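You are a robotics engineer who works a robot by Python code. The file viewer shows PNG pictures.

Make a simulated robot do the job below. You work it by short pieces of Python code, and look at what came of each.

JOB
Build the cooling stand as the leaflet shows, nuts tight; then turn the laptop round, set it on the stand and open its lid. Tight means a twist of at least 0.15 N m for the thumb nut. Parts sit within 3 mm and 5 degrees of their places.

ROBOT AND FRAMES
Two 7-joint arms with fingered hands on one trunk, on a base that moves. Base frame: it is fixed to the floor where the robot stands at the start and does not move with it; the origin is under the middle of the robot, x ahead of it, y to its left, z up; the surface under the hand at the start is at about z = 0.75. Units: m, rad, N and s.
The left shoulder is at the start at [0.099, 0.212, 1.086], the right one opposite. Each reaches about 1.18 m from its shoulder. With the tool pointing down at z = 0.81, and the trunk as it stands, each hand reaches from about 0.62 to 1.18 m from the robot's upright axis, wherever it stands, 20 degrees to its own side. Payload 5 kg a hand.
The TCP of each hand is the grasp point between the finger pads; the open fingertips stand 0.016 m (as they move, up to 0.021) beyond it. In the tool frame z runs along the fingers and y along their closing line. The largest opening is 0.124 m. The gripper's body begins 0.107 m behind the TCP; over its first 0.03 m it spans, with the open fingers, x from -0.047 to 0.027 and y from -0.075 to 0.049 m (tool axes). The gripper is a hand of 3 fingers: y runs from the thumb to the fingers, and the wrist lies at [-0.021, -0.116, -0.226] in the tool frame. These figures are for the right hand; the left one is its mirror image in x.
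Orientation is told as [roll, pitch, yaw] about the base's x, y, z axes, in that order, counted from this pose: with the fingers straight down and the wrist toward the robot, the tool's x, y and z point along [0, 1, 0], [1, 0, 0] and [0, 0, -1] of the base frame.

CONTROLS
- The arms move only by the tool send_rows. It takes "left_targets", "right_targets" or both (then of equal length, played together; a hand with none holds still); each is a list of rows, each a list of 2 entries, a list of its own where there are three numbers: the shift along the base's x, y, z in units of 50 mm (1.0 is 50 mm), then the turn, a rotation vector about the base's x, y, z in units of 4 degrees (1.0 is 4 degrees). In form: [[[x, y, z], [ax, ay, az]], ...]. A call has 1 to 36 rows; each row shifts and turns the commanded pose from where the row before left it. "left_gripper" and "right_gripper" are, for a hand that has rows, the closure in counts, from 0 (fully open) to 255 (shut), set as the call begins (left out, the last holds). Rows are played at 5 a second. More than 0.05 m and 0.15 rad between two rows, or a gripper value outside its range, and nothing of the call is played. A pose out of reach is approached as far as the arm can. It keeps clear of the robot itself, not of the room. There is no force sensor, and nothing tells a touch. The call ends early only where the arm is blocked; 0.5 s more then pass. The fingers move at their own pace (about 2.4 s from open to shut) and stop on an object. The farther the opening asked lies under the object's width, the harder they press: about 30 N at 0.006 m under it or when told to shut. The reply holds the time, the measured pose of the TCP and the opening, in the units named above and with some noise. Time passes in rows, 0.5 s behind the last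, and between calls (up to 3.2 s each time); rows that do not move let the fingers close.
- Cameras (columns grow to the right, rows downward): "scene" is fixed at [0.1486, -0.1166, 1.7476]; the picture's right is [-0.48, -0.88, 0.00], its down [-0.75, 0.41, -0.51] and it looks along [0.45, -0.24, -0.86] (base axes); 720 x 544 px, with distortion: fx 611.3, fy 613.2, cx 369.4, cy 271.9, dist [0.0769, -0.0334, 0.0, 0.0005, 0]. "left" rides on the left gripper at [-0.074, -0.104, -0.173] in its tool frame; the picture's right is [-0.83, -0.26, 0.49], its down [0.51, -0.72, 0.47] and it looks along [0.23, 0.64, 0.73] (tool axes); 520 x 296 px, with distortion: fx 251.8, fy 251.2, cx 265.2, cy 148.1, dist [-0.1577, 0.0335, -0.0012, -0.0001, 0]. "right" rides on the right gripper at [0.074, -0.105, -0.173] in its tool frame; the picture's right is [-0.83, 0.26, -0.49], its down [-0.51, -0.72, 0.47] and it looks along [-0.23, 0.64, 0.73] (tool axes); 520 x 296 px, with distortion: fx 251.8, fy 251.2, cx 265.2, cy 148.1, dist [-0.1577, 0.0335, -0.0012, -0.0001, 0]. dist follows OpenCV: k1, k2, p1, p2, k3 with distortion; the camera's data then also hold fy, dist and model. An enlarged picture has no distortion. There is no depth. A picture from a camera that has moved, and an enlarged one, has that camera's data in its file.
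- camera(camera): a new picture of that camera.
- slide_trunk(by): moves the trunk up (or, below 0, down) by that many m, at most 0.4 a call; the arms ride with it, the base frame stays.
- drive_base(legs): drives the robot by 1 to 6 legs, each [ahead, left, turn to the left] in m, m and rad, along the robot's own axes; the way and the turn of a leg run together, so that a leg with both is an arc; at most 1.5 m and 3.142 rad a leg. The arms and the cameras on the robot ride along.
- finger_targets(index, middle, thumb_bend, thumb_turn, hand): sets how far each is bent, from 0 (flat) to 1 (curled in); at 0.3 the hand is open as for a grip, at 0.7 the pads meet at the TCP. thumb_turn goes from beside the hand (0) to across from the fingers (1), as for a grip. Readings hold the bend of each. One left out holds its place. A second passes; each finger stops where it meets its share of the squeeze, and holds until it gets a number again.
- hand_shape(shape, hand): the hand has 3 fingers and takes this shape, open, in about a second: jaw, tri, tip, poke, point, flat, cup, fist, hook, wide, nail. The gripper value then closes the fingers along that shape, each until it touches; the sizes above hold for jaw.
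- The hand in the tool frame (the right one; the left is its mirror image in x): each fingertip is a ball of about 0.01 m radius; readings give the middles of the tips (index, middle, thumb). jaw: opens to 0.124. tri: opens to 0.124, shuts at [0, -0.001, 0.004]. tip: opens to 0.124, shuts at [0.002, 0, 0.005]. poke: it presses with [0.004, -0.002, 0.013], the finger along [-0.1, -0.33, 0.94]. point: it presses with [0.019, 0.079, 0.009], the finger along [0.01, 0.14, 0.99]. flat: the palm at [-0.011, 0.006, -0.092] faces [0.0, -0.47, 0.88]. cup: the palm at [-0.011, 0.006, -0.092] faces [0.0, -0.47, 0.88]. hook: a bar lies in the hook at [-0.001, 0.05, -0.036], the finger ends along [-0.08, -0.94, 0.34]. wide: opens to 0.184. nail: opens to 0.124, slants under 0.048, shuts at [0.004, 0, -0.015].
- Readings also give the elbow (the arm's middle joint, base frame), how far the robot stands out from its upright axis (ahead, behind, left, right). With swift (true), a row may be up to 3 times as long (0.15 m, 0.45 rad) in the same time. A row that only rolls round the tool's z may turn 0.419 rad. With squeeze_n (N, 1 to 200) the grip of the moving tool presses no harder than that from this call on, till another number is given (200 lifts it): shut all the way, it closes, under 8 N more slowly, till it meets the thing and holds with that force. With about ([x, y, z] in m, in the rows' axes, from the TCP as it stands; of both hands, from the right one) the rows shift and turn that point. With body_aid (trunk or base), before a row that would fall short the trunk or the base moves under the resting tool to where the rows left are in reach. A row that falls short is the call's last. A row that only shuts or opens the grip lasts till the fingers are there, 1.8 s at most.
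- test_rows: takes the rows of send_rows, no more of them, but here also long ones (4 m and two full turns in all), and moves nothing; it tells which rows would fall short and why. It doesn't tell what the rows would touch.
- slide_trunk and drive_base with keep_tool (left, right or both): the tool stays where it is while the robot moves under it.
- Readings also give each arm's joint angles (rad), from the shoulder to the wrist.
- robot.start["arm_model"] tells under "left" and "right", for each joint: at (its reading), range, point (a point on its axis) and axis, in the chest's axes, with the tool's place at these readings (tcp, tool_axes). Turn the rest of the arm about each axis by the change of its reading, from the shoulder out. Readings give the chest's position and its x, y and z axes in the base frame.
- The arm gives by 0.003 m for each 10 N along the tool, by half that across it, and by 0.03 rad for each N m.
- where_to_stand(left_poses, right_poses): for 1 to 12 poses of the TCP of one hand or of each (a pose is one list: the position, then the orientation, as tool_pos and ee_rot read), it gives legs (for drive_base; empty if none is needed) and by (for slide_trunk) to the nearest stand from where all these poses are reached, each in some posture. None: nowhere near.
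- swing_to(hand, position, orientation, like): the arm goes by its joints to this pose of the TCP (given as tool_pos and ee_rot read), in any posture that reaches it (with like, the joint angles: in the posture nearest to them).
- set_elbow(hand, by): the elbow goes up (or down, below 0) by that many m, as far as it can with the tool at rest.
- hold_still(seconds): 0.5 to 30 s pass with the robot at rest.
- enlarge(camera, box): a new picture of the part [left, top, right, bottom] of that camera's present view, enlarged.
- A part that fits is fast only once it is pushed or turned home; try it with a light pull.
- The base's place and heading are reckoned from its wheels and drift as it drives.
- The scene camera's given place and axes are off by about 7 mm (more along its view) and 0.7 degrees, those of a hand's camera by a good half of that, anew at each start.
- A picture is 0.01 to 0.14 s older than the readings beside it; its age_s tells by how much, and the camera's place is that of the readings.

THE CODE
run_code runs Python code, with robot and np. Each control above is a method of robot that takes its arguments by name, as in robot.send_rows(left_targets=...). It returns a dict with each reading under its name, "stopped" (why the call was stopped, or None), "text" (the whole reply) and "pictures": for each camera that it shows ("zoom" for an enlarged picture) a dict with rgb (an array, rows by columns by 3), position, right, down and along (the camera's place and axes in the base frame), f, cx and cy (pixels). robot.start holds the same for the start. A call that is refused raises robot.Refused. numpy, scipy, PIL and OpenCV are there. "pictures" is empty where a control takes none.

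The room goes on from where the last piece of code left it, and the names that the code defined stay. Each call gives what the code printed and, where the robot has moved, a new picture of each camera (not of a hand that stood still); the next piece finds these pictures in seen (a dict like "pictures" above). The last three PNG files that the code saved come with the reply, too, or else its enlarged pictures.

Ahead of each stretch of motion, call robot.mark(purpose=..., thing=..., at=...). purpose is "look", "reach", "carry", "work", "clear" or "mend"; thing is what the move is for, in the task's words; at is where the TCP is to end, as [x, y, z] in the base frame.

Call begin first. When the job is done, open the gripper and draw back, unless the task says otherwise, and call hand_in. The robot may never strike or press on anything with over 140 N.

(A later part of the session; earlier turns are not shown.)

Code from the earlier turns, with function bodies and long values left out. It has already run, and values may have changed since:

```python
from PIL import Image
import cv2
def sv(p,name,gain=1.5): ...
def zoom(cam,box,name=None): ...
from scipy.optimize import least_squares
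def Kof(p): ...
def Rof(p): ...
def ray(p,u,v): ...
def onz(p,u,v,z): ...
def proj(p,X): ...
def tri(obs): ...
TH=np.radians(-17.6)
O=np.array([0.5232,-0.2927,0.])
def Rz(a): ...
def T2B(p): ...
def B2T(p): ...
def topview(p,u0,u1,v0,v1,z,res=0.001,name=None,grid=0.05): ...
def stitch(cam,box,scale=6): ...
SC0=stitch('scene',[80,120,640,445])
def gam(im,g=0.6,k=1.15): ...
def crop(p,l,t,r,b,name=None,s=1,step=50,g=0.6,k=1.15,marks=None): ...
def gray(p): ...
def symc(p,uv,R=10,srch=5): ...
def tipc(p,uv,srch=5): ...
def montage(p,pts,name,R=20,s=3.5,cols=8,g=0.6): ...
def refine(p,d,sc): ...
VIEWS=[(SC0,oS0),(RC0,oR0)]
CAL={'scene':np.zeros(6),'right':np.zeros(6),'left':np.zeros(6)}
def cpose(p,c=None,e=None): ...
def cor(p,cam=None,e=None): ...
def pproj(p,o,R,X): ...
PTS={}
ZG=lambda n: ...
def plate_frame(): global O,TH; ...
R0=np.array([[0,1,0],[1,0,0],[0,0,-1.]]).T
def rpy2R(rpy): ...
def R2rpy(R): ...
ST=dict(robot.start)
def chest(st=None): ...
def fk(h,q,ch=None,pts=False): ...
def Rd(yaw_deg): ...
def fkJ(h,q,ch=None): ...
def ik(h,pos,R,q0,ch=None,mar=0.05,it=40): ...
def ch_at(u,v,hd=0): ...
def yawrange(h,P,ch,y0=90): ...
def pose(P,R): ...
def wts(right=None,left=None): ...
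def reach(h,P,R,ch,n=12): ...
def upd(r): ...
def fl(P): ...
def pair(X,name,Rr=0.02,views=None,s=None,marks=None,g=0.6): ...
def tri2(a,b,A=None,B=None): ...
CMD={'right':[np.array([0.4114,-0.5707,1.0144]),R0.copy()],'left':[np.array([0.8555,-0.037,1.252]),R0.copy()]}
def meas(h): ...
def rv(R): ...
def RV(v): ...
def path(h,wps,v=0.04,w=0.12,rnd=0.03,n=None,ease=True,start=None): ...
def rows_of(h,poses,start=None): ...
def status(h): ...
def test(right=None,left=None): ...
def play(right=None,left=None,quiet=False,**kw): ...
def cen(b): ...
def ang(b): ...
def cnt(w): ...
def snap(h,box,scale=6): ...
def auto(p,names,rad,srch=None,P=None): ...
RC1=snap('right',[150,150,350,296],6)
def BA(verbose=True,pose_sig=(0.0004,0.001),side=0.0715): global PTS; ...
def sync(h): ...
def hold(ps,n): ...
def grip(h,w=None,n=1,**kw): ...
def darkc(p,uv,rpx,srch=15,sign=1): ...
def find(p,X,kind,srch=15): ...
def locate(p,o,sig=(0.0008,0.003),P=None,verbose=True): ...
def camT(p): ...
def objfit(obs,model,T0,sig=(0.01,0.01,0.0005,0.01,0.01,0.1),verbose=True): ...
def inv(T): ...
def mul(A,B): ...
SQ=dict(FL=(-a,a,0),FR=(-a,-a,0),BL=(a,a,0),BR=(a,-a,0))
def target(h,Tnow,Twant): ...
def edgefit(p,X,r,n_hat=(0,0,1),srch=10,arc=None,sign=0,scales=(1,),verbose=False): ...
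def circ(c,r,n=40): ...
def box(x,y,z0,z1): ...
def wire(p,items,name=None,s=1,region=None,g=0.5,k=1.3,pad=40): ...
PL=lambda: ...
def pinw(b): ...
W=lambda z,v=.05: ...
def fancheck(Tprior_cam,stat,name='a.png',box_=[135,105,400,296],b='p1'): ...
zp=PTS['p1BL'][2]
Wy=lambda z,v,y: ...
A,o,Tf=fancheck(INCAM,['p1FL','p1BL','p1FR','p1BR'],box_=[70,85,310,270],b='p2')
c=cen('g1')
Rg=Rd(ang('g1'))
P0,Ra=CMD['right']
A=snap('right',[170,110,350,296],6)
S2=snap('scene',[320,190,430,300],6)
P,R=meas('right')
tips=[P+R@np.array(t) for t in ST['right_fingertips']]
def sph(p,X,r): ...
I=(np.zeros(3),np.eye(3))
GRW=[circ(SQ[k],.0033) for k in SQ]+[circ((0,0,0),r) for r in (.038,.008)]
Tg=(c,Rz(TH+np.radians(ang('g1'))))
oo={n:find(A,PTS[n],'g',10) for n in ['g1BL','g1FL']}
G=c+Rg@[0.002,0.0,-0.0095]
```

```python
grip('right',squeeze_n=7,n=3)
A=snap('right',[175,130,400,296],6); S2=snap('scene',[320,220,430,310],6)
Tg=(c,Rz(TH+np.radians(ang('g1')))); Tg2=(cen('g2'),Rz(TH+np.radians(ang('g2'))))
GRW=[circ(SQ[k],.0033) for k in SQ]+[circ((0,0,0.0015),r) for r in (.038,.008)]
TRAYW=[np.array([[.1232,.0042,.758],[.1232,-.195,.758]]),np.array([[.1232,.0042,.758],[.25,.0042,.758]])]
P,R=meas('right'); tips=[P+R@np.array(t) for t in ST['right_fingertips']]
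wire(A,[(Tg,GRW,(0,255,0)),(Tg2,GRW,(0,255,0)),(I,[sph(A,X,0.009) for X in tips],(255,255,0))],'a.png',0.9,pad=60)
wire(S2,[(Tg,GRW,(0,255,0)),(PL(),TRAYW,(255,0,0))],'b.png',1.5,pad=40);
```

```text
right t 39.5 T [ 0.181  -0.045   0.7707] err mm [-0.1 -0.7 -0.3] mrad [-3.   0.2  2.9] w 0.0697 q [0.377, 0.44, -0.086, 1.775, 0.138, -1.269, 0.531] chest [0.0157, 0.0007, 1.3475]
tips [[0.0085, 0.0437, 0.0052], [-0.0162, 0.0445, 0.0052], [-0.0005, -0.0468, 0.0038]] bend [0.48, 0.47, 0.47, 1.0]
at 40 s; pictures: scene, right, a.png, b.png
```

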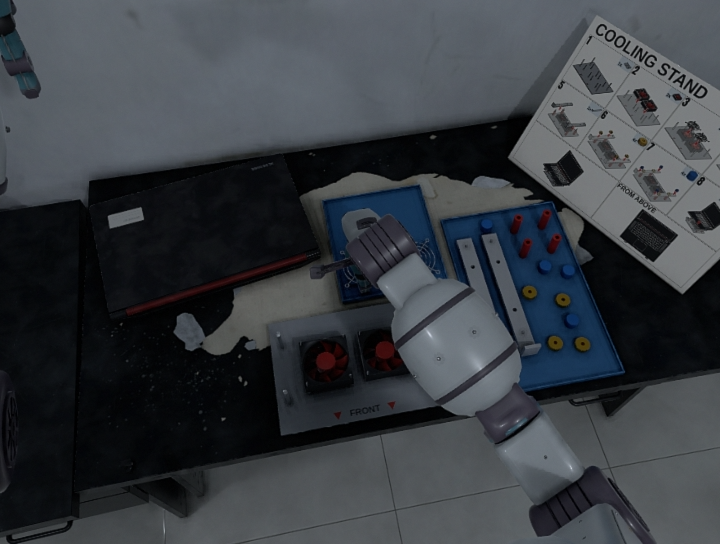

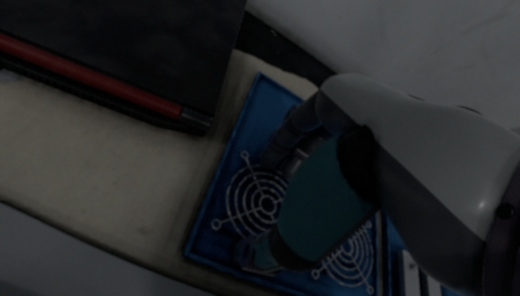

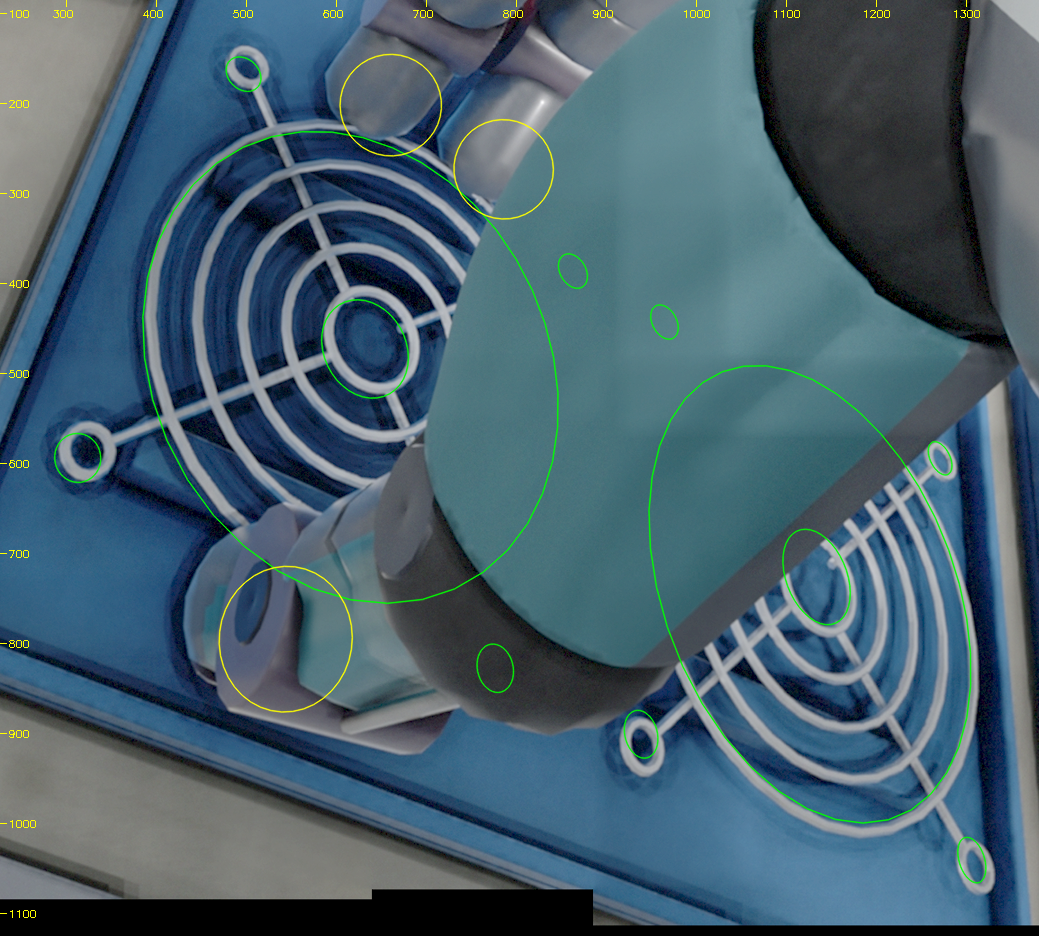

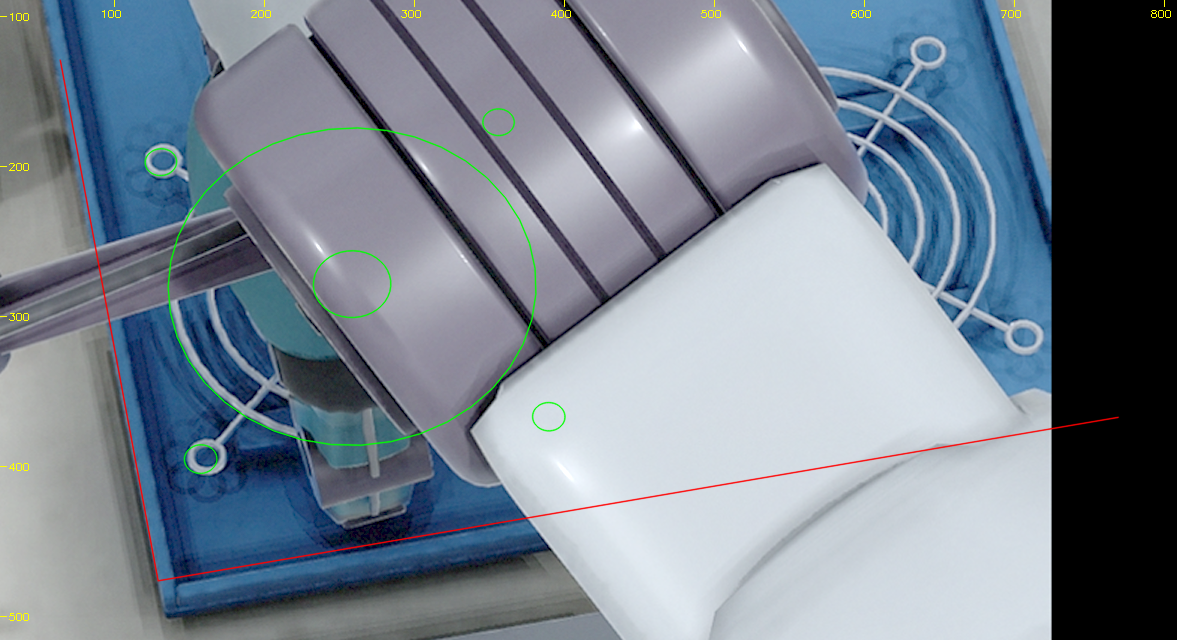

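```python
from scipy.ndimage import map_coordinates as mc
def grille_samples(zr=0.0015,radii=(.008,.0155,.023,.0305,.038)):
    Pn=[];Tn=[]
    for r in radii:
        for t in np.radians(np.arange(0,360,6)):
            if abs(((np.degrees(t)%90)-45))*np.pi/180*r<0.0035: continue
            Pn.append([r*np.cos(t),r*np.sin(t),zr]);Tn.append([-np.sin(t),np.cos(t),0])
    for k in SQ:
        c0=np.array(SQ[k]); d=c0/np.linalg.norm(c0)
        for t in np.radians(np.arange(0,360,15)):
            e=np.array([np.cos(t),np.sin(t),0])
            if e@d>-0.7: Pn.append(c0+.0033*e);Tn.append([-e[1],e[0],0])
        for r in (.0118,.0193,.0268,.0343,.0415,.043,.0445): Pn.append(d*r);Tn.append(d)
    return np.array(Pn),np.array(Tn)
GS=grille_samples()
def white(p):
    if 'wh' not in p: p['wh']=cv2.GaussianBlur(p['rgb'].min(2).astype(np.float32),(0,0),1.0)
    return p['wh']
def ridgefit(ps,T0,S,sig=(.003,.003,.002,.05,.05,.05),srch=(14,8,4,3),wr=0.0008,vis=None,thr=6):
    Pn,Tn=S; T=T0
    for sr in srch:
        data=[]
        for k,p in enumerate(ps):
            oo,Rc=camT(p); X=T[0]+Pn@T[1].T; uv=pproj(p,oo,Rc,X); t=pproj(p,oo,Rc,X+1e-4*Tn@T[1].T)-uv
            N=np.c_[t[:,1],-t[:,0]]; N/=np.linalg.norm(N,axis=1)[:,None]; w=wr*p['f']/((X-oo)@Rc[:,2])
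            s_=np.arange(-sr,sr+.01,.25)*(1 if p['cam']!='scene' else .5); g=white(p)
            def smp(off): Q=uv[:,None]+(s_[None]+off[:,None])[...,None]*N[:,None]; return mc(g,[Q[...,1],Q[...,0]],order=1,mode='constant')
            mid=(smp(0*w)+smp(.6*w)+smp(-.6*w))/3; l,r=smp(-1.5*w),smp(1.5*w)
            sc=mid-(l+r)/2; j=sc.argmax(1); ii=np.arange(len(j))
            ok=((mid-np.maximum(l,r))[ii,j]>thr)&(j>0)&(j<len(s_)-1)
            if vis is not None: ok&=vis[k](uv)
            data.append((p,oo,Rc,ok,uv+s_[j][:,None]*N,N))
        def f(e):
            t,R=T0[0]+e[:3],RV(e[3:])@T0[1]
            return np.r_[np.concatenate([((pproj(p,oo,Rc,t+Pn[ok]@R.T)-Q[ok])*N[ok]).sum(1) for p,oo,Rc,ok,Q,N in data]),e/np.array(sig)]
        s=least_squares(f,np.r_[T[0]-T0[0],rv(T[1]@T0[1].T)],x_scale=0.001,loss='cauchy',f_scale=1.5); T=(T0[0]+s.x[:3],RV(s.x[3:])@T0[1])
    print('ridge T',B2T(T[0]),'rot deg',np.degrees(rv(Rz(TH).T@T[1])).round(2),'n',[int(d[3].sum()) for d in data],'med res',np.median(np.abs(s.fun[:-6])).round(2))
    return T
Tg=ridgefit([A],(c+Rz(TH)@[0.0012,-.0005,0],Rz(TH+np.radians(ang('g1')))),GS,sig=(.003,.003,.0005,.01,.01,.05))
INCAM=mul(inv(camT(A)),Tg)
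robot.mark(purpose='carry',thing='grille',at=fl(T2B([0,.05,.805])))
P0,Ra=CMD['right']
play(hold(path('right',[(P0+[0,0,0.03],Ra)],v=0.01),0))
A=snap('right',[195,135,320,270],6)
Tg=ridgefit([A],mul(camT(A),INCAM),GS)
GRW=[circ(SQ[k],.0033) for k in SQ]+[circ((0,0,0.0015),r) for r in (.008,.0155,.023,.0305,.038)]
wire(A,[(Tg,GRW,(0,255,0))],'a.png',1.2,pad=60);
```

```text
ridge T [ 0.183  -0.047   0.7617] rot deg [-0.23  0.01 -2.37] n [203] med res 0.26
right t 41.0 T [ 0.1801 -0.0447  0.7991] err mm [-1.  -0.4 -1.9] mrad [-3.   0.2  2.9] w 0.0419 q [0.393, 0.461, -0.082, 1.824, 0.159, -1.328, 0.536] chest [0.0156, -0.001, 1.3465]
ridge T [ 0.1799 -0.0459  0.7911] rot deg [ 9.08  3.7  -2.39] n [27] med res 1.18
at 41 s; pictures: scene, right, a.png
```

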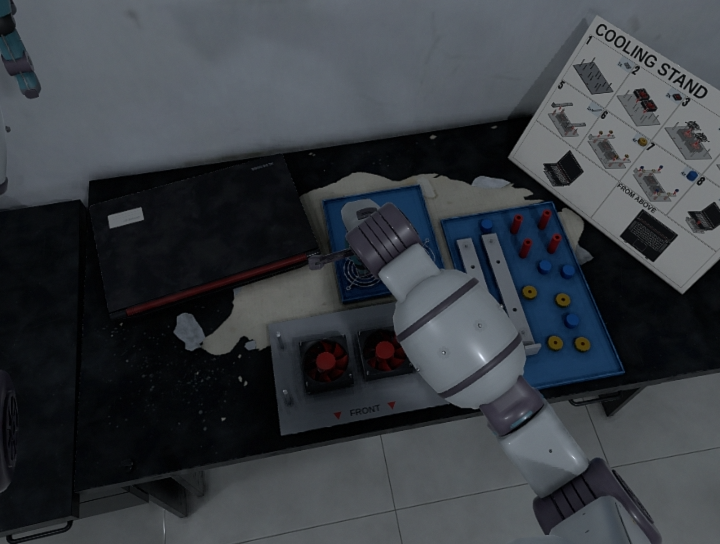

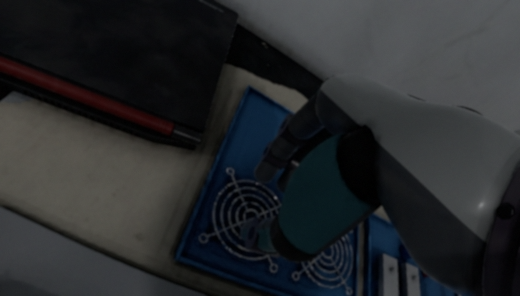

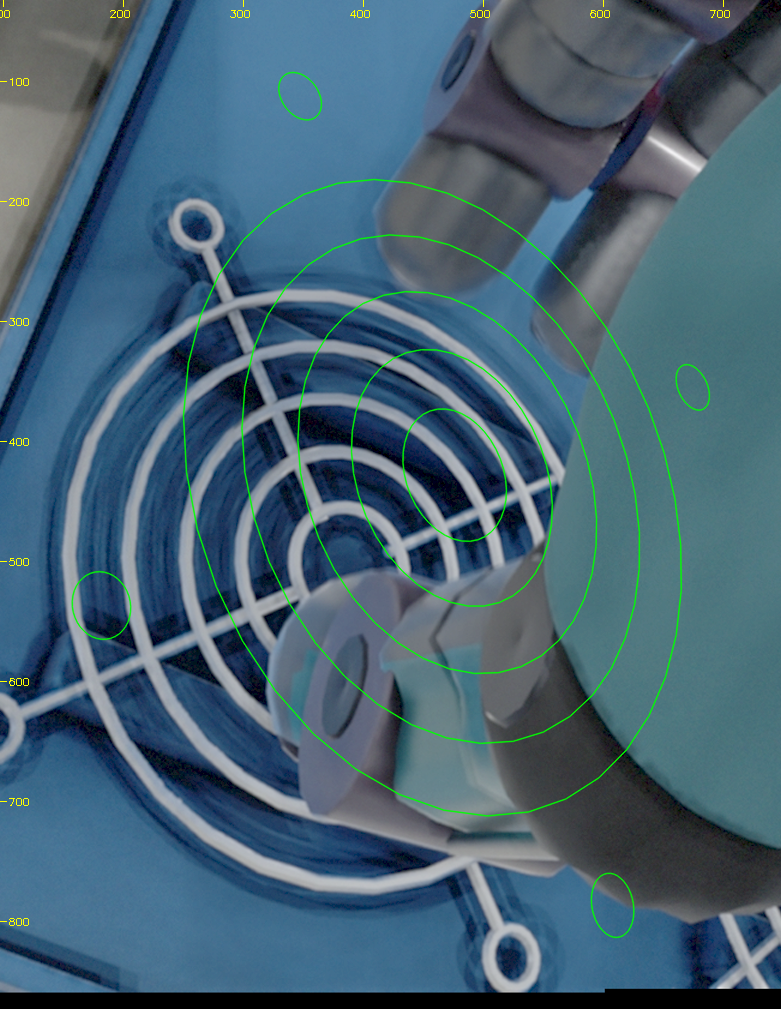

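```python
Tg=ridgefit([A],(c+Rz(TH)@[0.001,-.0005,0],Rz(TH+np.radians(-2.4))),GS,sig=(.003,.003,.0003,.005,.005,.05))
Rg=Rd(np.degrees(rv(Rz(TH).T@Tg[1])[2])); G=Tg[0]+Rg@[0.002,0.0005,-0.0055]
robot.mark(purpose='mend',thing='grille',at=fl(G))
sync('right')
grip('right',0.083)
play(path('right',[(G+[0,0,0.015],Rg),(G,Rg)],v=0.008,rnd=0.003))
print(ST['right_fingertips'],ST['right_bend'])
A=snap('right',[180,125,330,290],6)
P,R=meas('right'); tips=[P+R@np.array(t) for t in ST['right_fingertips']]
wire(A,[(Tg,GRW,(0,255,0)),(I,[sph(A,X,0.009) for X in tips],(255,255,0))],'a.png',1.0,pad=60);
```

```text
ridge T [ 0.1772 -0.0481  0.7615] rot deg [ 0.09 -0.1  -1.08] n [225] med res 0.29
right t 42.4 T [ 0.1801 -0.0444  0.7992] err mm [0.  0.2 0.1] mrad [0. 0. 0.] w 0.082 q [0.393, 0.461, -0.082, 1.824, 0.159, -1.328, 0.536] chest [0.0155, -0.0009, 1.3465]
tips [[0.0084, 0.0508, 0.0048], [-0.0162, 0.0503, 0.005], [-0.0001, -0.0525, 0.0043]] bend [0.43, 0.43, 0.44, 0.99]
right t 44.1 T [ 0.1781 -0.0455  0.7749] err mm [0.3 0.6 7.9] mrad [ 0.3 15.  -2.1] w 0.0821 q [0.38, 0.461, -0.089, 1.778, 0.183, -1.272, 0.508] chest [0.0141, 0.0006, 1.3469]
[[0.0084, 0.0508, 0.0048], [-0.0162, 0.0503, 0.005], [0.0, -0.0521, 0.0031]] [0.43, 0.43, 0.44, 0.99]
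at 44 s; pictures: scene, right, a.png
```

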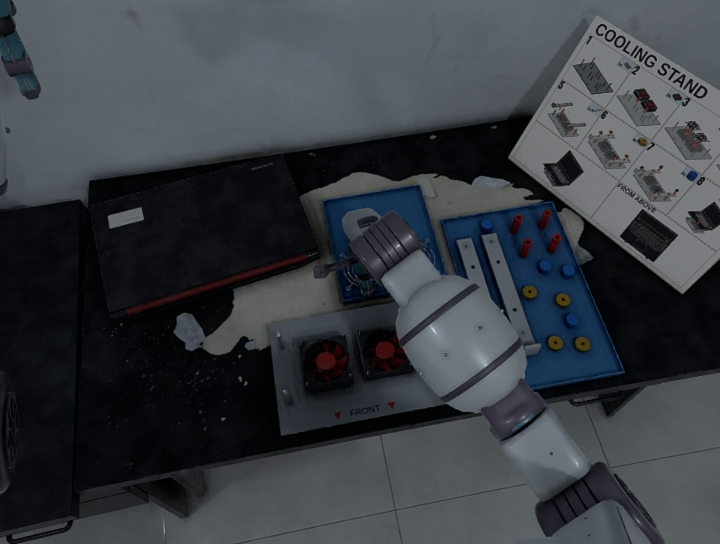

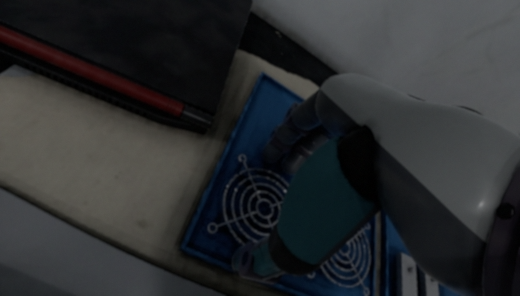

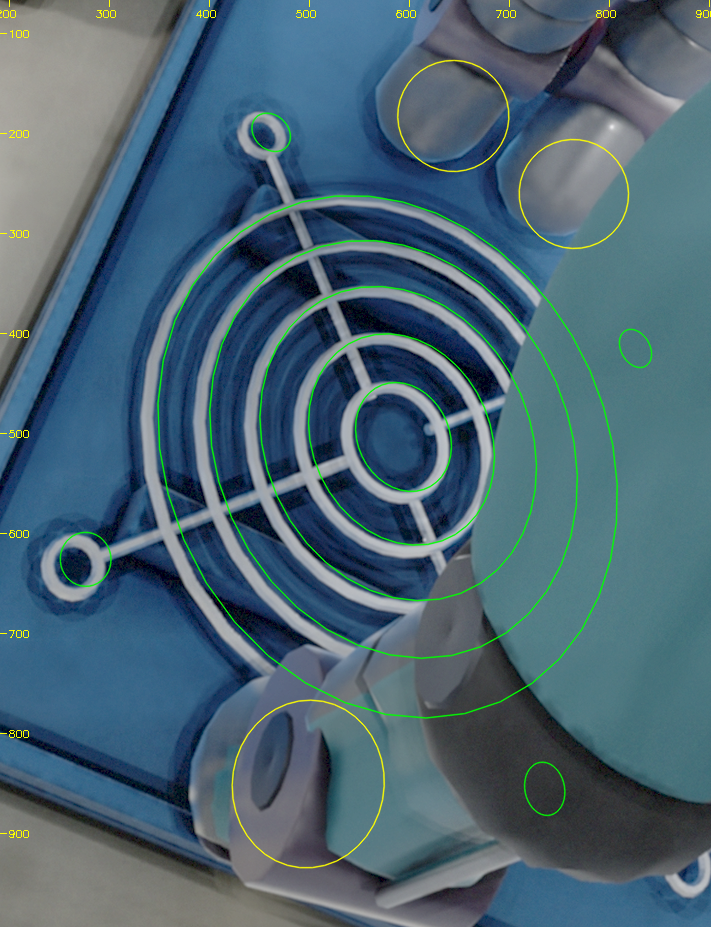

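```python
MOUNT=(np.array([0.0733,-0.1039,-0.173]),None)
def toolfromcam(p):
    Rm=MR; R=Rof(p)@Rm.T; return p['position']-R@MOUNT[0],R
Pq,Rq=RC1['tool']; MR=Rq.T@Rof(RC1); print(Rq.T@(RC1['position']-Pq))
for p_,_ in VIEWS:
    if 'tool' in p_: a_,b_=toolfromcam(p_); print((1000*(a_-p_['tool'][0])).round(1),(1000*rv(b_@p_['tool'][1].T)).round(1),p_['e'].round(4))
a_,b_=toolfromcam(A); print('now',B2T(a_),(1000*(a_-A['tool'][0])).round(1),(1000*rv(b_@A['tool'][1].T)).round(1))
P0,Ra=CMD['right']; fw=Rz(TH)@[1,0,0]
play(hold(path('right',[(P0+[0,0,0.0085],Ra),(P0+fw*0.0095+[0,0,0.008],Ra),(P0+fw*0.0105+[0,0,0.001],Ra)],v=0.005,rnd=0.001),1))
print(ST['right_fingertips'],ST['right_bend'])
A=snap('right',[180,125,330,290],6); a_,b_=toolfromcam(A); print('now',B2T(a_))
tips=[a_+b_@np.array(t) for t in ST['right_fingertips']]
Tg=ridgefit([A],(Tg[0]+fw*0.007,Tg[1]),GS,sig=(.005,.005,.0003,.005,.005,.05),srch=(22,14,8,4,3))
wire(A,[(Tg,GRW,(0,255,0)),(I,[sph(A,X,0.009) for X in tips],(255,255,0))],'a.png',1.0,pad=60);
```

```text
[ 0.0733 -0.1037 -0.173 ]
[0.2 0.  0. ] [ 0. -0. -0.] [ 0.0001 -0.0003  0.0003  0.0009  0.0003  0.001 ]
[ 0.9 -0.7  0.4] [-1.6 -1.6 -0.9] [-0.0005  0.      0.0001  0.0007 -0.0008  0.    ]
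[0.7 0.8 1.1] [ 1.9 -0.5 -0.3] [-0.0002  0.0001  0.0002 -0.0008  0.0009 -0.0004]
[ 1.3  1.1 -1. ] [-1.8 -1.8 -0.5] [ 0.0007  0.0001 -0.0004 -0.0001  0.0008 -0.0007]
[ 1.   0.2 -0.7] [ 1.7 -3.9  1.5] [-0.001  -0.0001  0.0005 -0.     -0.0018  0.0014]
now [ 0.1785 -0.0442  0.7746] [ 0.8  1.1 -0.3] [-0.5 -3.2  4.5]
right t 46.5 T [ 0.1898 -0.047   0.7702] err mm [ 1.5 -1.   2.2] mrad [-2.1 -3.  -5.2] w 0.082 q [0.391, 0.456, -0.091, 1.756, 0.169, -1.248, 0.508] chest [0.0156, 0.0001, 1.3458]
[[0.0078, 0.0508, 0.0049], [-0.0162, 0.0503, 0.005], [0.0011, -0.0526, 0.0025]] [0.43, 0.43, 0.44, 0.99]
now [ 0.1899 -0.0448  0.7703]
ridge T [ 0.1862 -0.0483  0.7612] rot deg [-0.11 -0.03 -1.32] n [204] med res 0.26
at 47 s; pictures: scene, right, a.png
```

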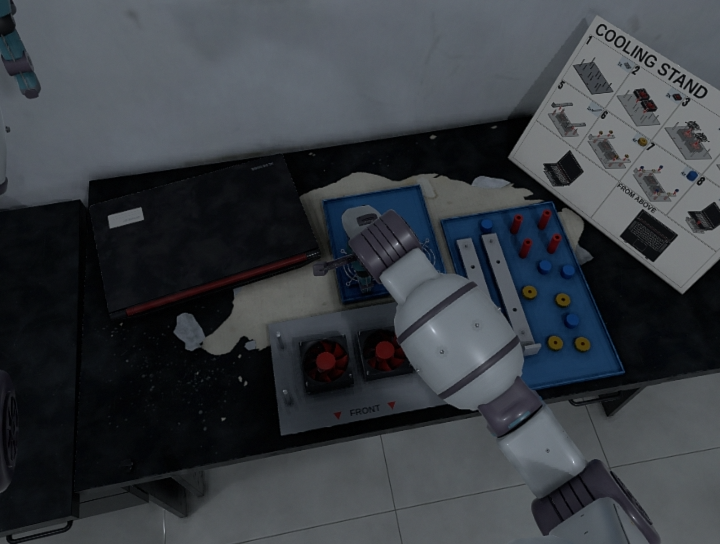

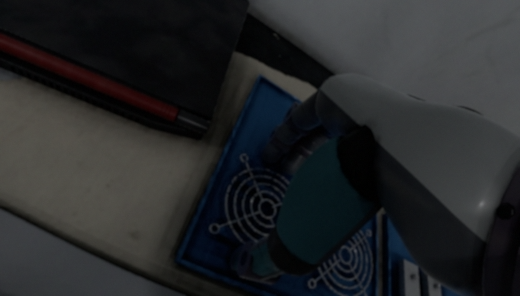

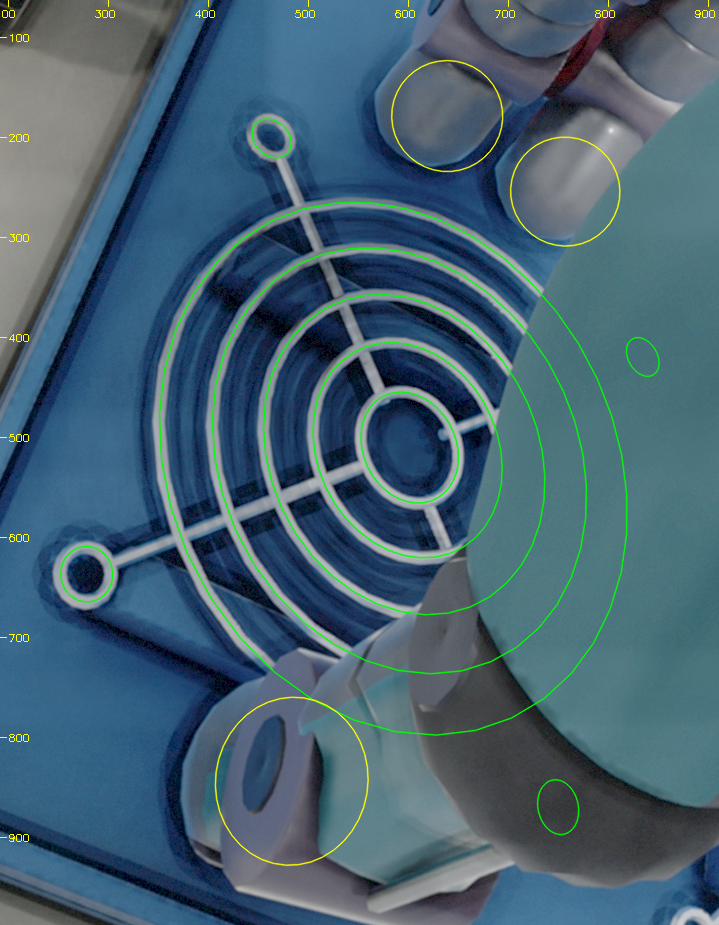

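```python
S2=snap('scene',[320,230,430,310],6)
X=tips[2]
Image.fromarray(np.hstack([wire(S2,[(I,[sph(S2,X,0.01)],(255,255,0))],None,5,pad=50)[:700,:800],])).save('a.png')
uv=proj(cor(A),X); crop(A,uv[0]-200,uv[1]-200,uv[0]+200,uv[1]+150,'b.png',2.5,20,0.5,1.3,marks=uv)
uv=proj(cor(S2),X); crop(S2,uv[0]-100,uv[1]-100,uv[0]+100,uv[1]+80,'a.png',5,20,0.5,1.3,marks=uv);
```

```text
at 47 s; pictures: b.png, a.png
```

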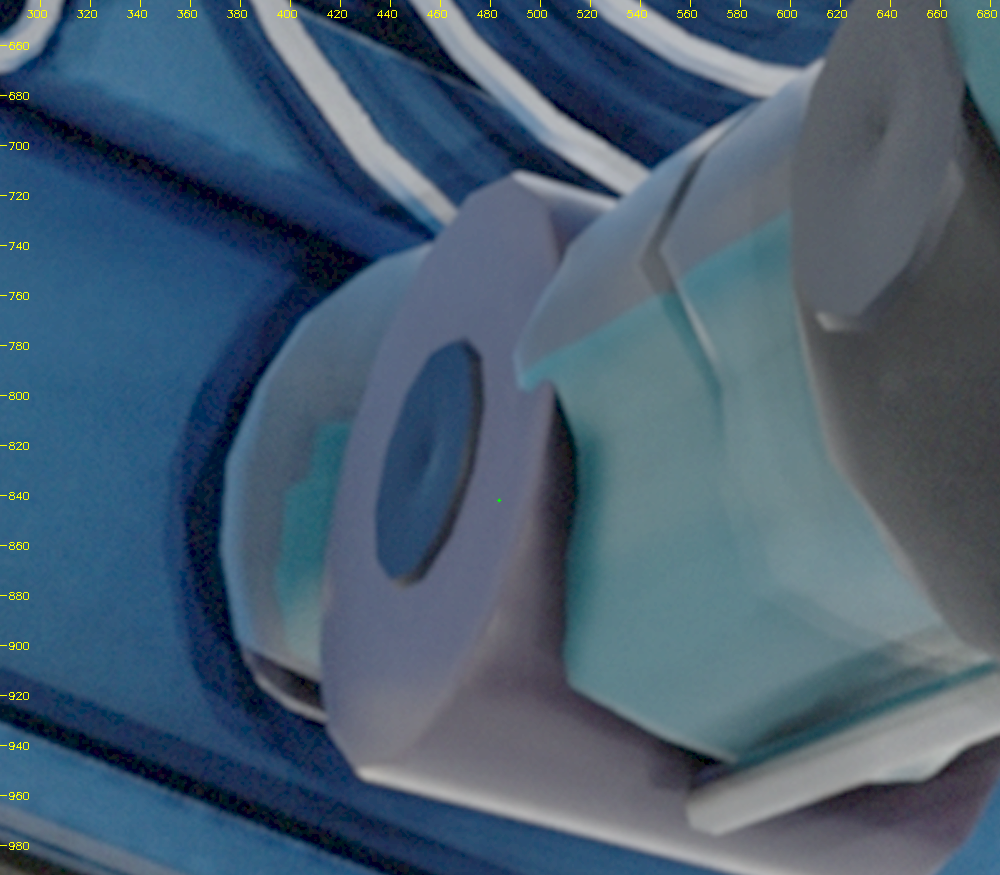

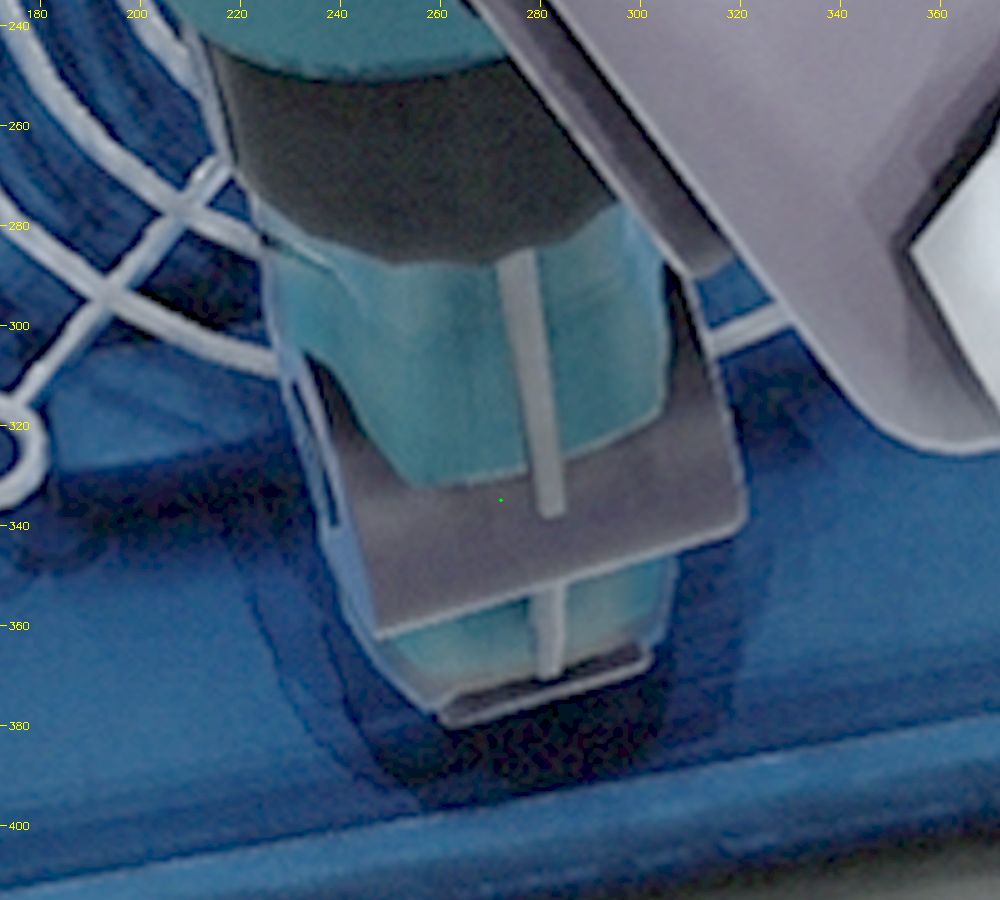

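```python
def tool_of(X,T): return T[1].T@(X-T[0])
X,e=tri([(cor(S2),260,378),(cor(A),386,913)]); print('nail L',B2T(X),e,tool_of(X,(a_,b_)))
X,e=tri([(cor(S2),247,362),(cor(A),429,950)]); print('knuckle',B2T(X),e,tool_of(X,(a_,b_)))
for z in (0.7585,0.7607):
    print('rib front',B2T(onz(cor(S2),200,327,z)),B2T(onz(cor(A),400,716,z)),'rib rear',B2T(onz(cor(S2),200,305,z)),B2T(onz(cor(A),440,665,z)))
print('rim inner top',B2T(onz(cor(S2),200,404,0.758)),B2T(onz(cor(A),320,957,0.758)))
crop(SC0,1500,700,2160,1060,'a.png',2,50,0.5,1.5); crop(VIEWS[5][0],0,850,1000,1480,'b.png',1.2,100,0.5,1.5);
```

```text
nail L [ 0.1284 -0.0369  0.7582] [0.0001, 0.0001] [ 0.0064 -0.0617  0.0119]
knuckle [ 0.1204 -0.0321  0.7855] [0.0003, 0.0003] [ 0.0111 -0.0697 -0.0155]
rib front [ 0.1491 -0.0221  0.7585] [ 0.1496 -0.0307  0.7585] rib rear [ 0.1567 -0.0235  0.7585] [ 0.1577 -0.0337  0.7585]
rib front [ 0.1479 -0.022   0.7607] [ 0.1489 -0.03    0.7607] rib rear [ 0.1555 -0.0233  0.7607] [ 0.1568 -0.0329  0.7607]
rim inner top [ 0.1232 -0.0176  0.758 ] [ 0.1215 -0.0309  0.758 ]
at 47 s; pictures: a.png, b.png
```

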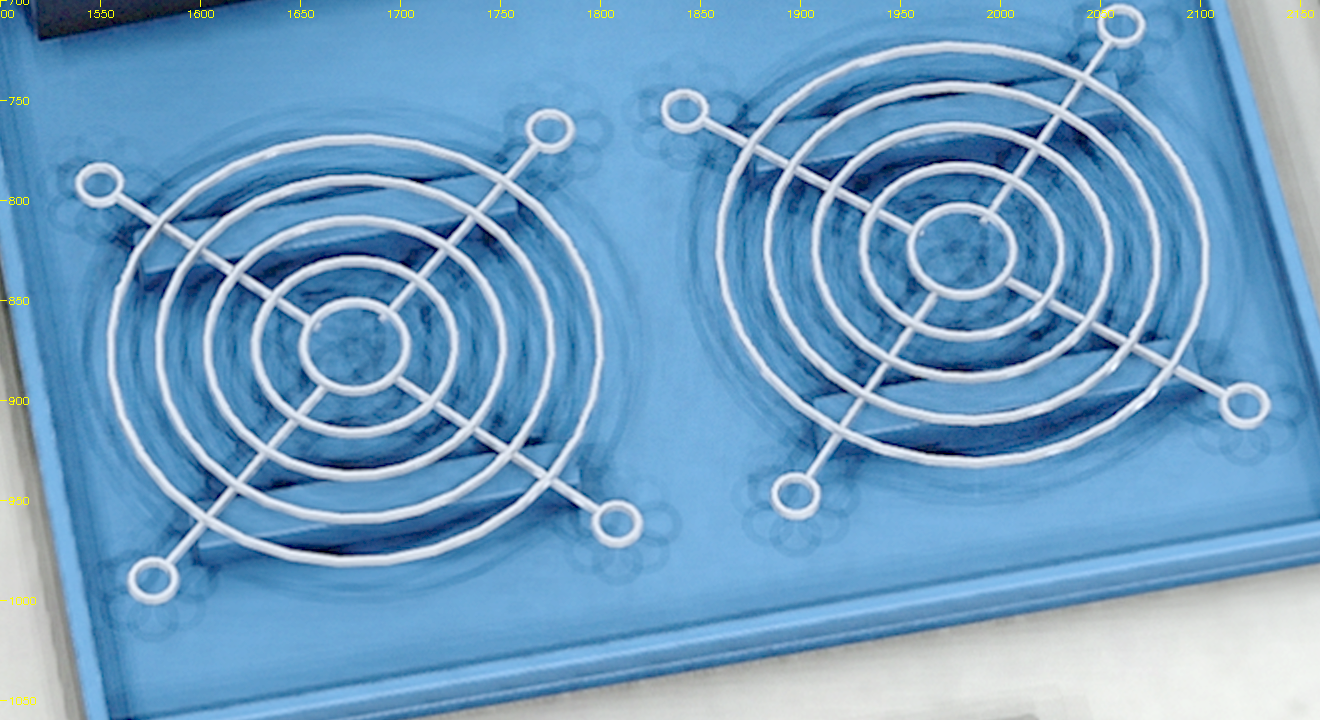

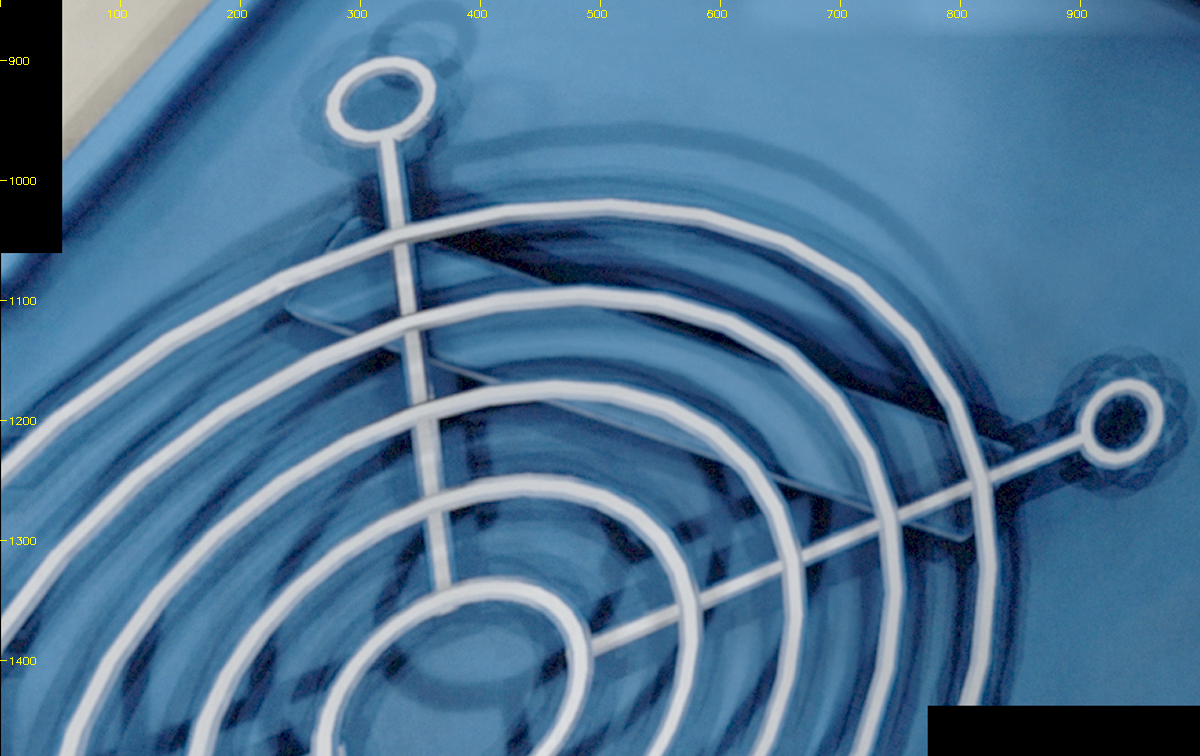

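```python
P=np.array(robot.start['right_tool_pos']); tp=[P+R0@np.array(t) for t in robot.start['right_fingertips']]
q=cor(SC0)
ims=[]
for X in (tp[0],tp[2]):
    uv=proj(q,X); ims.append(wire(SC0,[(I,[sph(SC0,X,0.01),np.array([X,X-[0,0,0.014]]),np.array([X,X+[0.01,0,0]])],(255,255,0))],None,4,region=[uv[0]-80,uv[1]-110,uv[0]+100,uv[1]+70]))
Image.fromarray(np.hstack([im[:700,:700] for im in ims])).save('a.png')
zoom('scene',[0,40,80,110],'b.png');
```

```text
at 47 s; pictures: a.png, b.png
```

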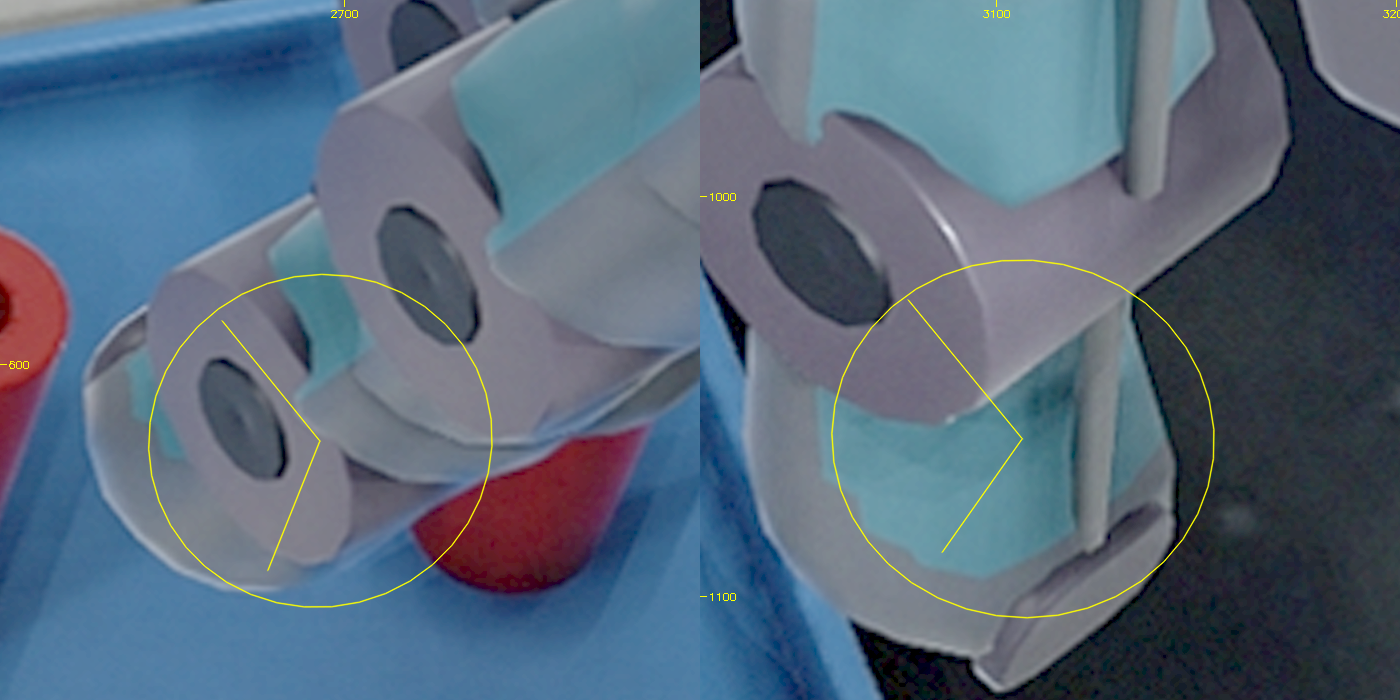

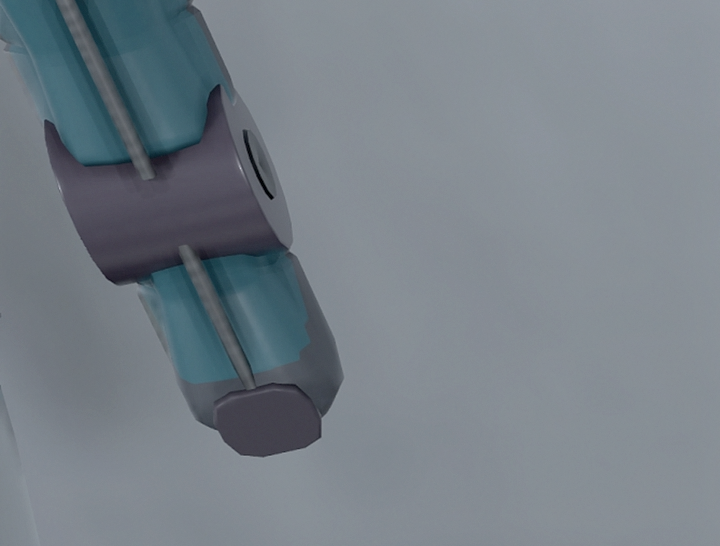

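```python
TIPOBS=[]  # (camera, nominal camera-frame point, normalised observed direction, sigma)
q=cor(A); 
for k,d in ((0,(-13,-4)),(1,(-10,-7))):
    uv=proj(q,tips[k])+d; TIPOBS.append(('right',MR.T@(np.array(ST['right_fingertips'][k])-MOUNT[0]),np.array([(uv[0]-A['cx'])/A['f'],(uv[1]-A['cy'])/A['f']]),0.0007/0.25))
q=cor(SC0)
for X,d in ((tp[0],(-16,-3.7)),(tp[2],(-17,4))):
    uv=proj(q,X)+d; TIPOBS.append(('scene',Rof(SC0).T@(X-SC0['position']),np.array([(uv[0]-SC0['cx'])/SC0['f'],(uv[1]-SC0['cy'])/SC0['f']]),0.001/0.9))
def BA(verbose=True,pose_sig=(0.0008,0.0025),side=0.0715):
    global PTS
    names=sorted({n for p,o in VIEWS for n in o}); grp=sorted({ZG(n) for n in names})
    X0=[]
    for n in names:
        if n in PTS: X0.append(PTS[n])
        else:
            p,o=[(p,o) for p,o in VIEWS if n in o][0]; zz=[PTS[m][2] for m in PTS if m[0]==n[0]]; X0.append(onz(cor(p),*o[n],zz[0] if zz else 0.77))
    X0=np.array(X0); gi=np.array([grp.index(ZG(n)) for n in names]); ix={n:i for i,n in enumerate(names)}
    cams=['scene','right','left']; hv=[k for k,(p,o) in enumerate(VIEWS) if p['cam']!='scene']; nv=len(hv)
    x0=np.r_[np.concatenate([CAL[c] for c in cams]),np.concatenate([VIEWS[k][0].get('e',np.zeros(6)) for k in hv]),X0[:,:2].ravel(),[X0[gi==k,2].mean() for k in range(len(grp))]]
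    def un(x):
        C=x[:18].reshape(3,6);E=np.zeros((len(VIEWS),6));E[hv]=x[18:18+6*nv].reshape(nv,6);xy=x[18+6*nv:18+6*nv+2*len(names)].reshape(-1,2);zz=x[18+6*nv+2*len(names):]
        return C,E,np.c_[xy,zz[gi]]
    prs=np.array([(ix[b+a],ix[b+c]) for b in ['g1','g2','p1','p2','f1','f2'] for a,c in (('FL','FR'),('FR','BR'),('BR','BL'),('BL','FL'))])
    pre=[]
    for p,o in VIEWS:
        u,_,vt=np.linalg.svd(Rof(p)); pre.append((u@vt,[ix[n] for n in o],np.array(list(o.values()))))
    rod=lambda v:cv2.Rodrigues(np.ascontiguousarray(v))[0]
    def f(x,split=False):
        C,E,X=un(x);r=[];rv_=[]
        for k,(p,o) in enumerate(VIEWS):
            c=C[cams.index(p['cam'])]+E[k]; Rn,ids,uv=pre[k]
            d=pproj(p,p['position']+Rn@c[:3],Rn@rod(c[3:]),X[ids])-uv; rv_.append(d); r.append(d.ravel()/0.6)
            if p['cam']!='scene': r.append(E[k]/np.repeat(p.get('sig',pose_sig),3))
        r.append(C[0]/[.005,.005,.009,.01,.01,.01]); r.append(C[1]/np.repeat([.003,.006],3)); r.append(C[2]/np.repeat([.003,.006],3))
        r.append((np.linalg.norm(X[prs[:,0]]-X[prs[:,1]],axis=1)-side)/0.0003)
        rt=[]
        for cm,Xc,ob,sg in TIPOBS:
            c=C[cams.index(cm)]; Y=rod(c[3:]).T@(Xc-c[:3]); rt.append((Y[:2]/Y[2]-ob)/sg)
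        return (rv_,rt) if split else np.concatenate(r+rt)
    s=least_squares(f,x0,x_scale=0.001,loss='soft_l1',f_scale=2.)
    C,E,X=un(s.x)
    for k,c in enumerate(cams): CAL[c]=C[k].copy()
    for k,(p,o) in enumerate(VIEWS): p['e']=E[k].copy()
    PTS.update({n:X[i] for n,i in ix.items()})
    cov=np.linalg.inv(s.jac.T@s.jac); sd=np.sqrt(np.diag(cov))
    if verbose:
        print('cal',C[:2],'\nsd',sd[:12].reshape(2,6)); dd,rt=f(s.x,True)
        for k,d in enumerate(dd):
            nn=list(VIEWS[k][1]); e=np.linalg.norm(d,axis=1); print(k,VIEWS[k][0]['cam'],'rms %.2f'%np.sqrt((e**2).mean()),'worst',nn[e.argmax()],'%.1f'%e.max(),E[k])
        print('tips',np.round(rt,1).tolist())
        print('z',{g:float(round(X[gi==k,2][0],4)) for k,g in enumerate(grp)},'sd xy',sd[18+6*nv:18+6*nv+2].round(4),'sd z',sd[-1].round(4))
    plate_frame(); print('plate',O,np.degrees(TH))
GinA=mul(inv(camT(A)),Tg); Oold=O.copy()
BA(); print('shift',Rz(TH).T@(O-Oold))
Tg=mul(camT(A),GinA); print(B2T(Tg[0]),B2T(a_),B2T(meas('right')[0]),tool_of(Tg[0],(a_,b_)))
```

```text
cal [[ 0.0046 -0.0031  0.0039 -0.0201 -0.0058 -0.    ]
 [ 0.0013  0.001  -0.0021  0.0042 -0.0008 -0.002 ]] 
sd [[0.0022 0.0016 0.0023 0.0015 0.002  0.0019]
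 [0.0006 0.0007 0.0023 0.0021 0.0018 0.0021]]
0 scene rms 0.22 worst p2BL 0.5 [0. 0. 0. 0. 0. 0.]
1 right rms 0.26 worst f2FR 0.5 [ 0.      0.0004 -0.0009  0.0001 -0.0013 -0.0004]
2 right rms 0.09 worst f1BL 0.1 [ 0.0002 -0.0002  0.0002  0.0006  0.0005  0.0007]
3 right rms 0.10 worst f2FL 0.1 [-0.0004  0.0002 -0.      0.0003 -0.0005 -0.0002]
4 right rms 0.09 worst tBL 0.1 [ 0.0001  0.0003  0.     -0.0012  0.0016 -0.0007]
5 right rms 0.08 worst f3FR 0.2 [ 0.001   0.0001 -0.0004 -0.0003  0.0013 -0.0008]
6 scene rms 0.25 worst f3FR 0.4 [0. 0. 0. 0. 0. 0.]
7 right rms 0.12 worst p1BR 0.2 [-0.0006  0.0001  0.0003 -0.0004 -0.0011  0.0009]
tips [[0.3, -0.6], [-0.5, 0.0], [0.8, 1.4], [0.4, -0.7]]
z {'f': 0.7801, 'g': 0.7632, 'n': 0.7643, 'p': 0.8005, 'r': 0.7697, 's': 0.7999, 't': 0.8213} sd xy [0.0012 0.0013] sd z 0.0018
plate [ 0.5052 -0.2816  0.    ] -17.53718431221284
shift [-0.0015 -0.0023  0.    ]
[ 0.1863 -0.0478  0.7628] [ 0.1913 -0.0426  0.7703] [ 0.1912 -0.0449  0.7702] [-0.0053 -0.0049  0.0075]
at 47 s; pictures: none, as the robot has not moved
```

```python
def tmove(h,d): # shift in the table's frame
    return (CMD[h][0]+Rz(TH)@np.array(d,float),CMD[h][1])
play(hold([tmove('right',(-.002,-.0005,0)),tmove('right',(-.0045,-.001,0))],1)); print(ST['right_fingertips'])
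grip('right',0.070,n=3,squeeze_n=6)
A=snap('right',[195,135,320,270],6); a_,b_=toolfromcam(A)
tips=[a_+b_@np.array(t) for t in ST['right_fingertips']]
Tg=ridgefit([A],Tg,GS,sig=(.005,.005,.0005,.01,.01,.05),srch=(22,14,8,4,3)); print(tool_of(Tg[0],(a_,b_)))
wire(A,[(Tg,GRW,(0,255,0)),(I,[sph(A,X,0.0095) for X in tips],(255,255,0))],'a.png',1.3,pad=60);
```

```text
right t 47.3 T [ 0.1846 -0.0449  0.7697] err mm [-0.6 -0.   1.7] mrad [-2.1 -4.  -4.2] w 0.0828 q [0.379, 0.457, -0.089, 1.768, 0.168, -1.248, 0.511] chest [0.0157, 0.0001, 1.3458]
[[0.0078, 0.0508, 0.0049], [-0.0145, 0.0522, 0.0048], [0.0011, -0.0526, 0.0025]]
right t 49.0 T [ 0.1846 -0.0452  0.77  ] err mm [-0.6 -0.3  2. ] mrad [-2.1 -3.  -5.2] w 0.0708 q [0.38, 0.457, -0.087, 1.768, 0.169, -1.25, 0.511] chest [0.0156, 0.0001, 1.3458]
tips [[0.009, 0.0458, 0.0048], [-0.0161, 0.0466, 0.0047], [0.0002, -0.0447, 0.0035]] bend [0.46, 0.46, 0.48, 1.0]
ridge T [ 0.1868 -0.0491  0.7622] rot deg [-0.09 -0.04 -1.36] n [207] med res 0.26
[-0.0043  0.0013  0.0076]
at 49 s; pictures: scene, right, a.png
```

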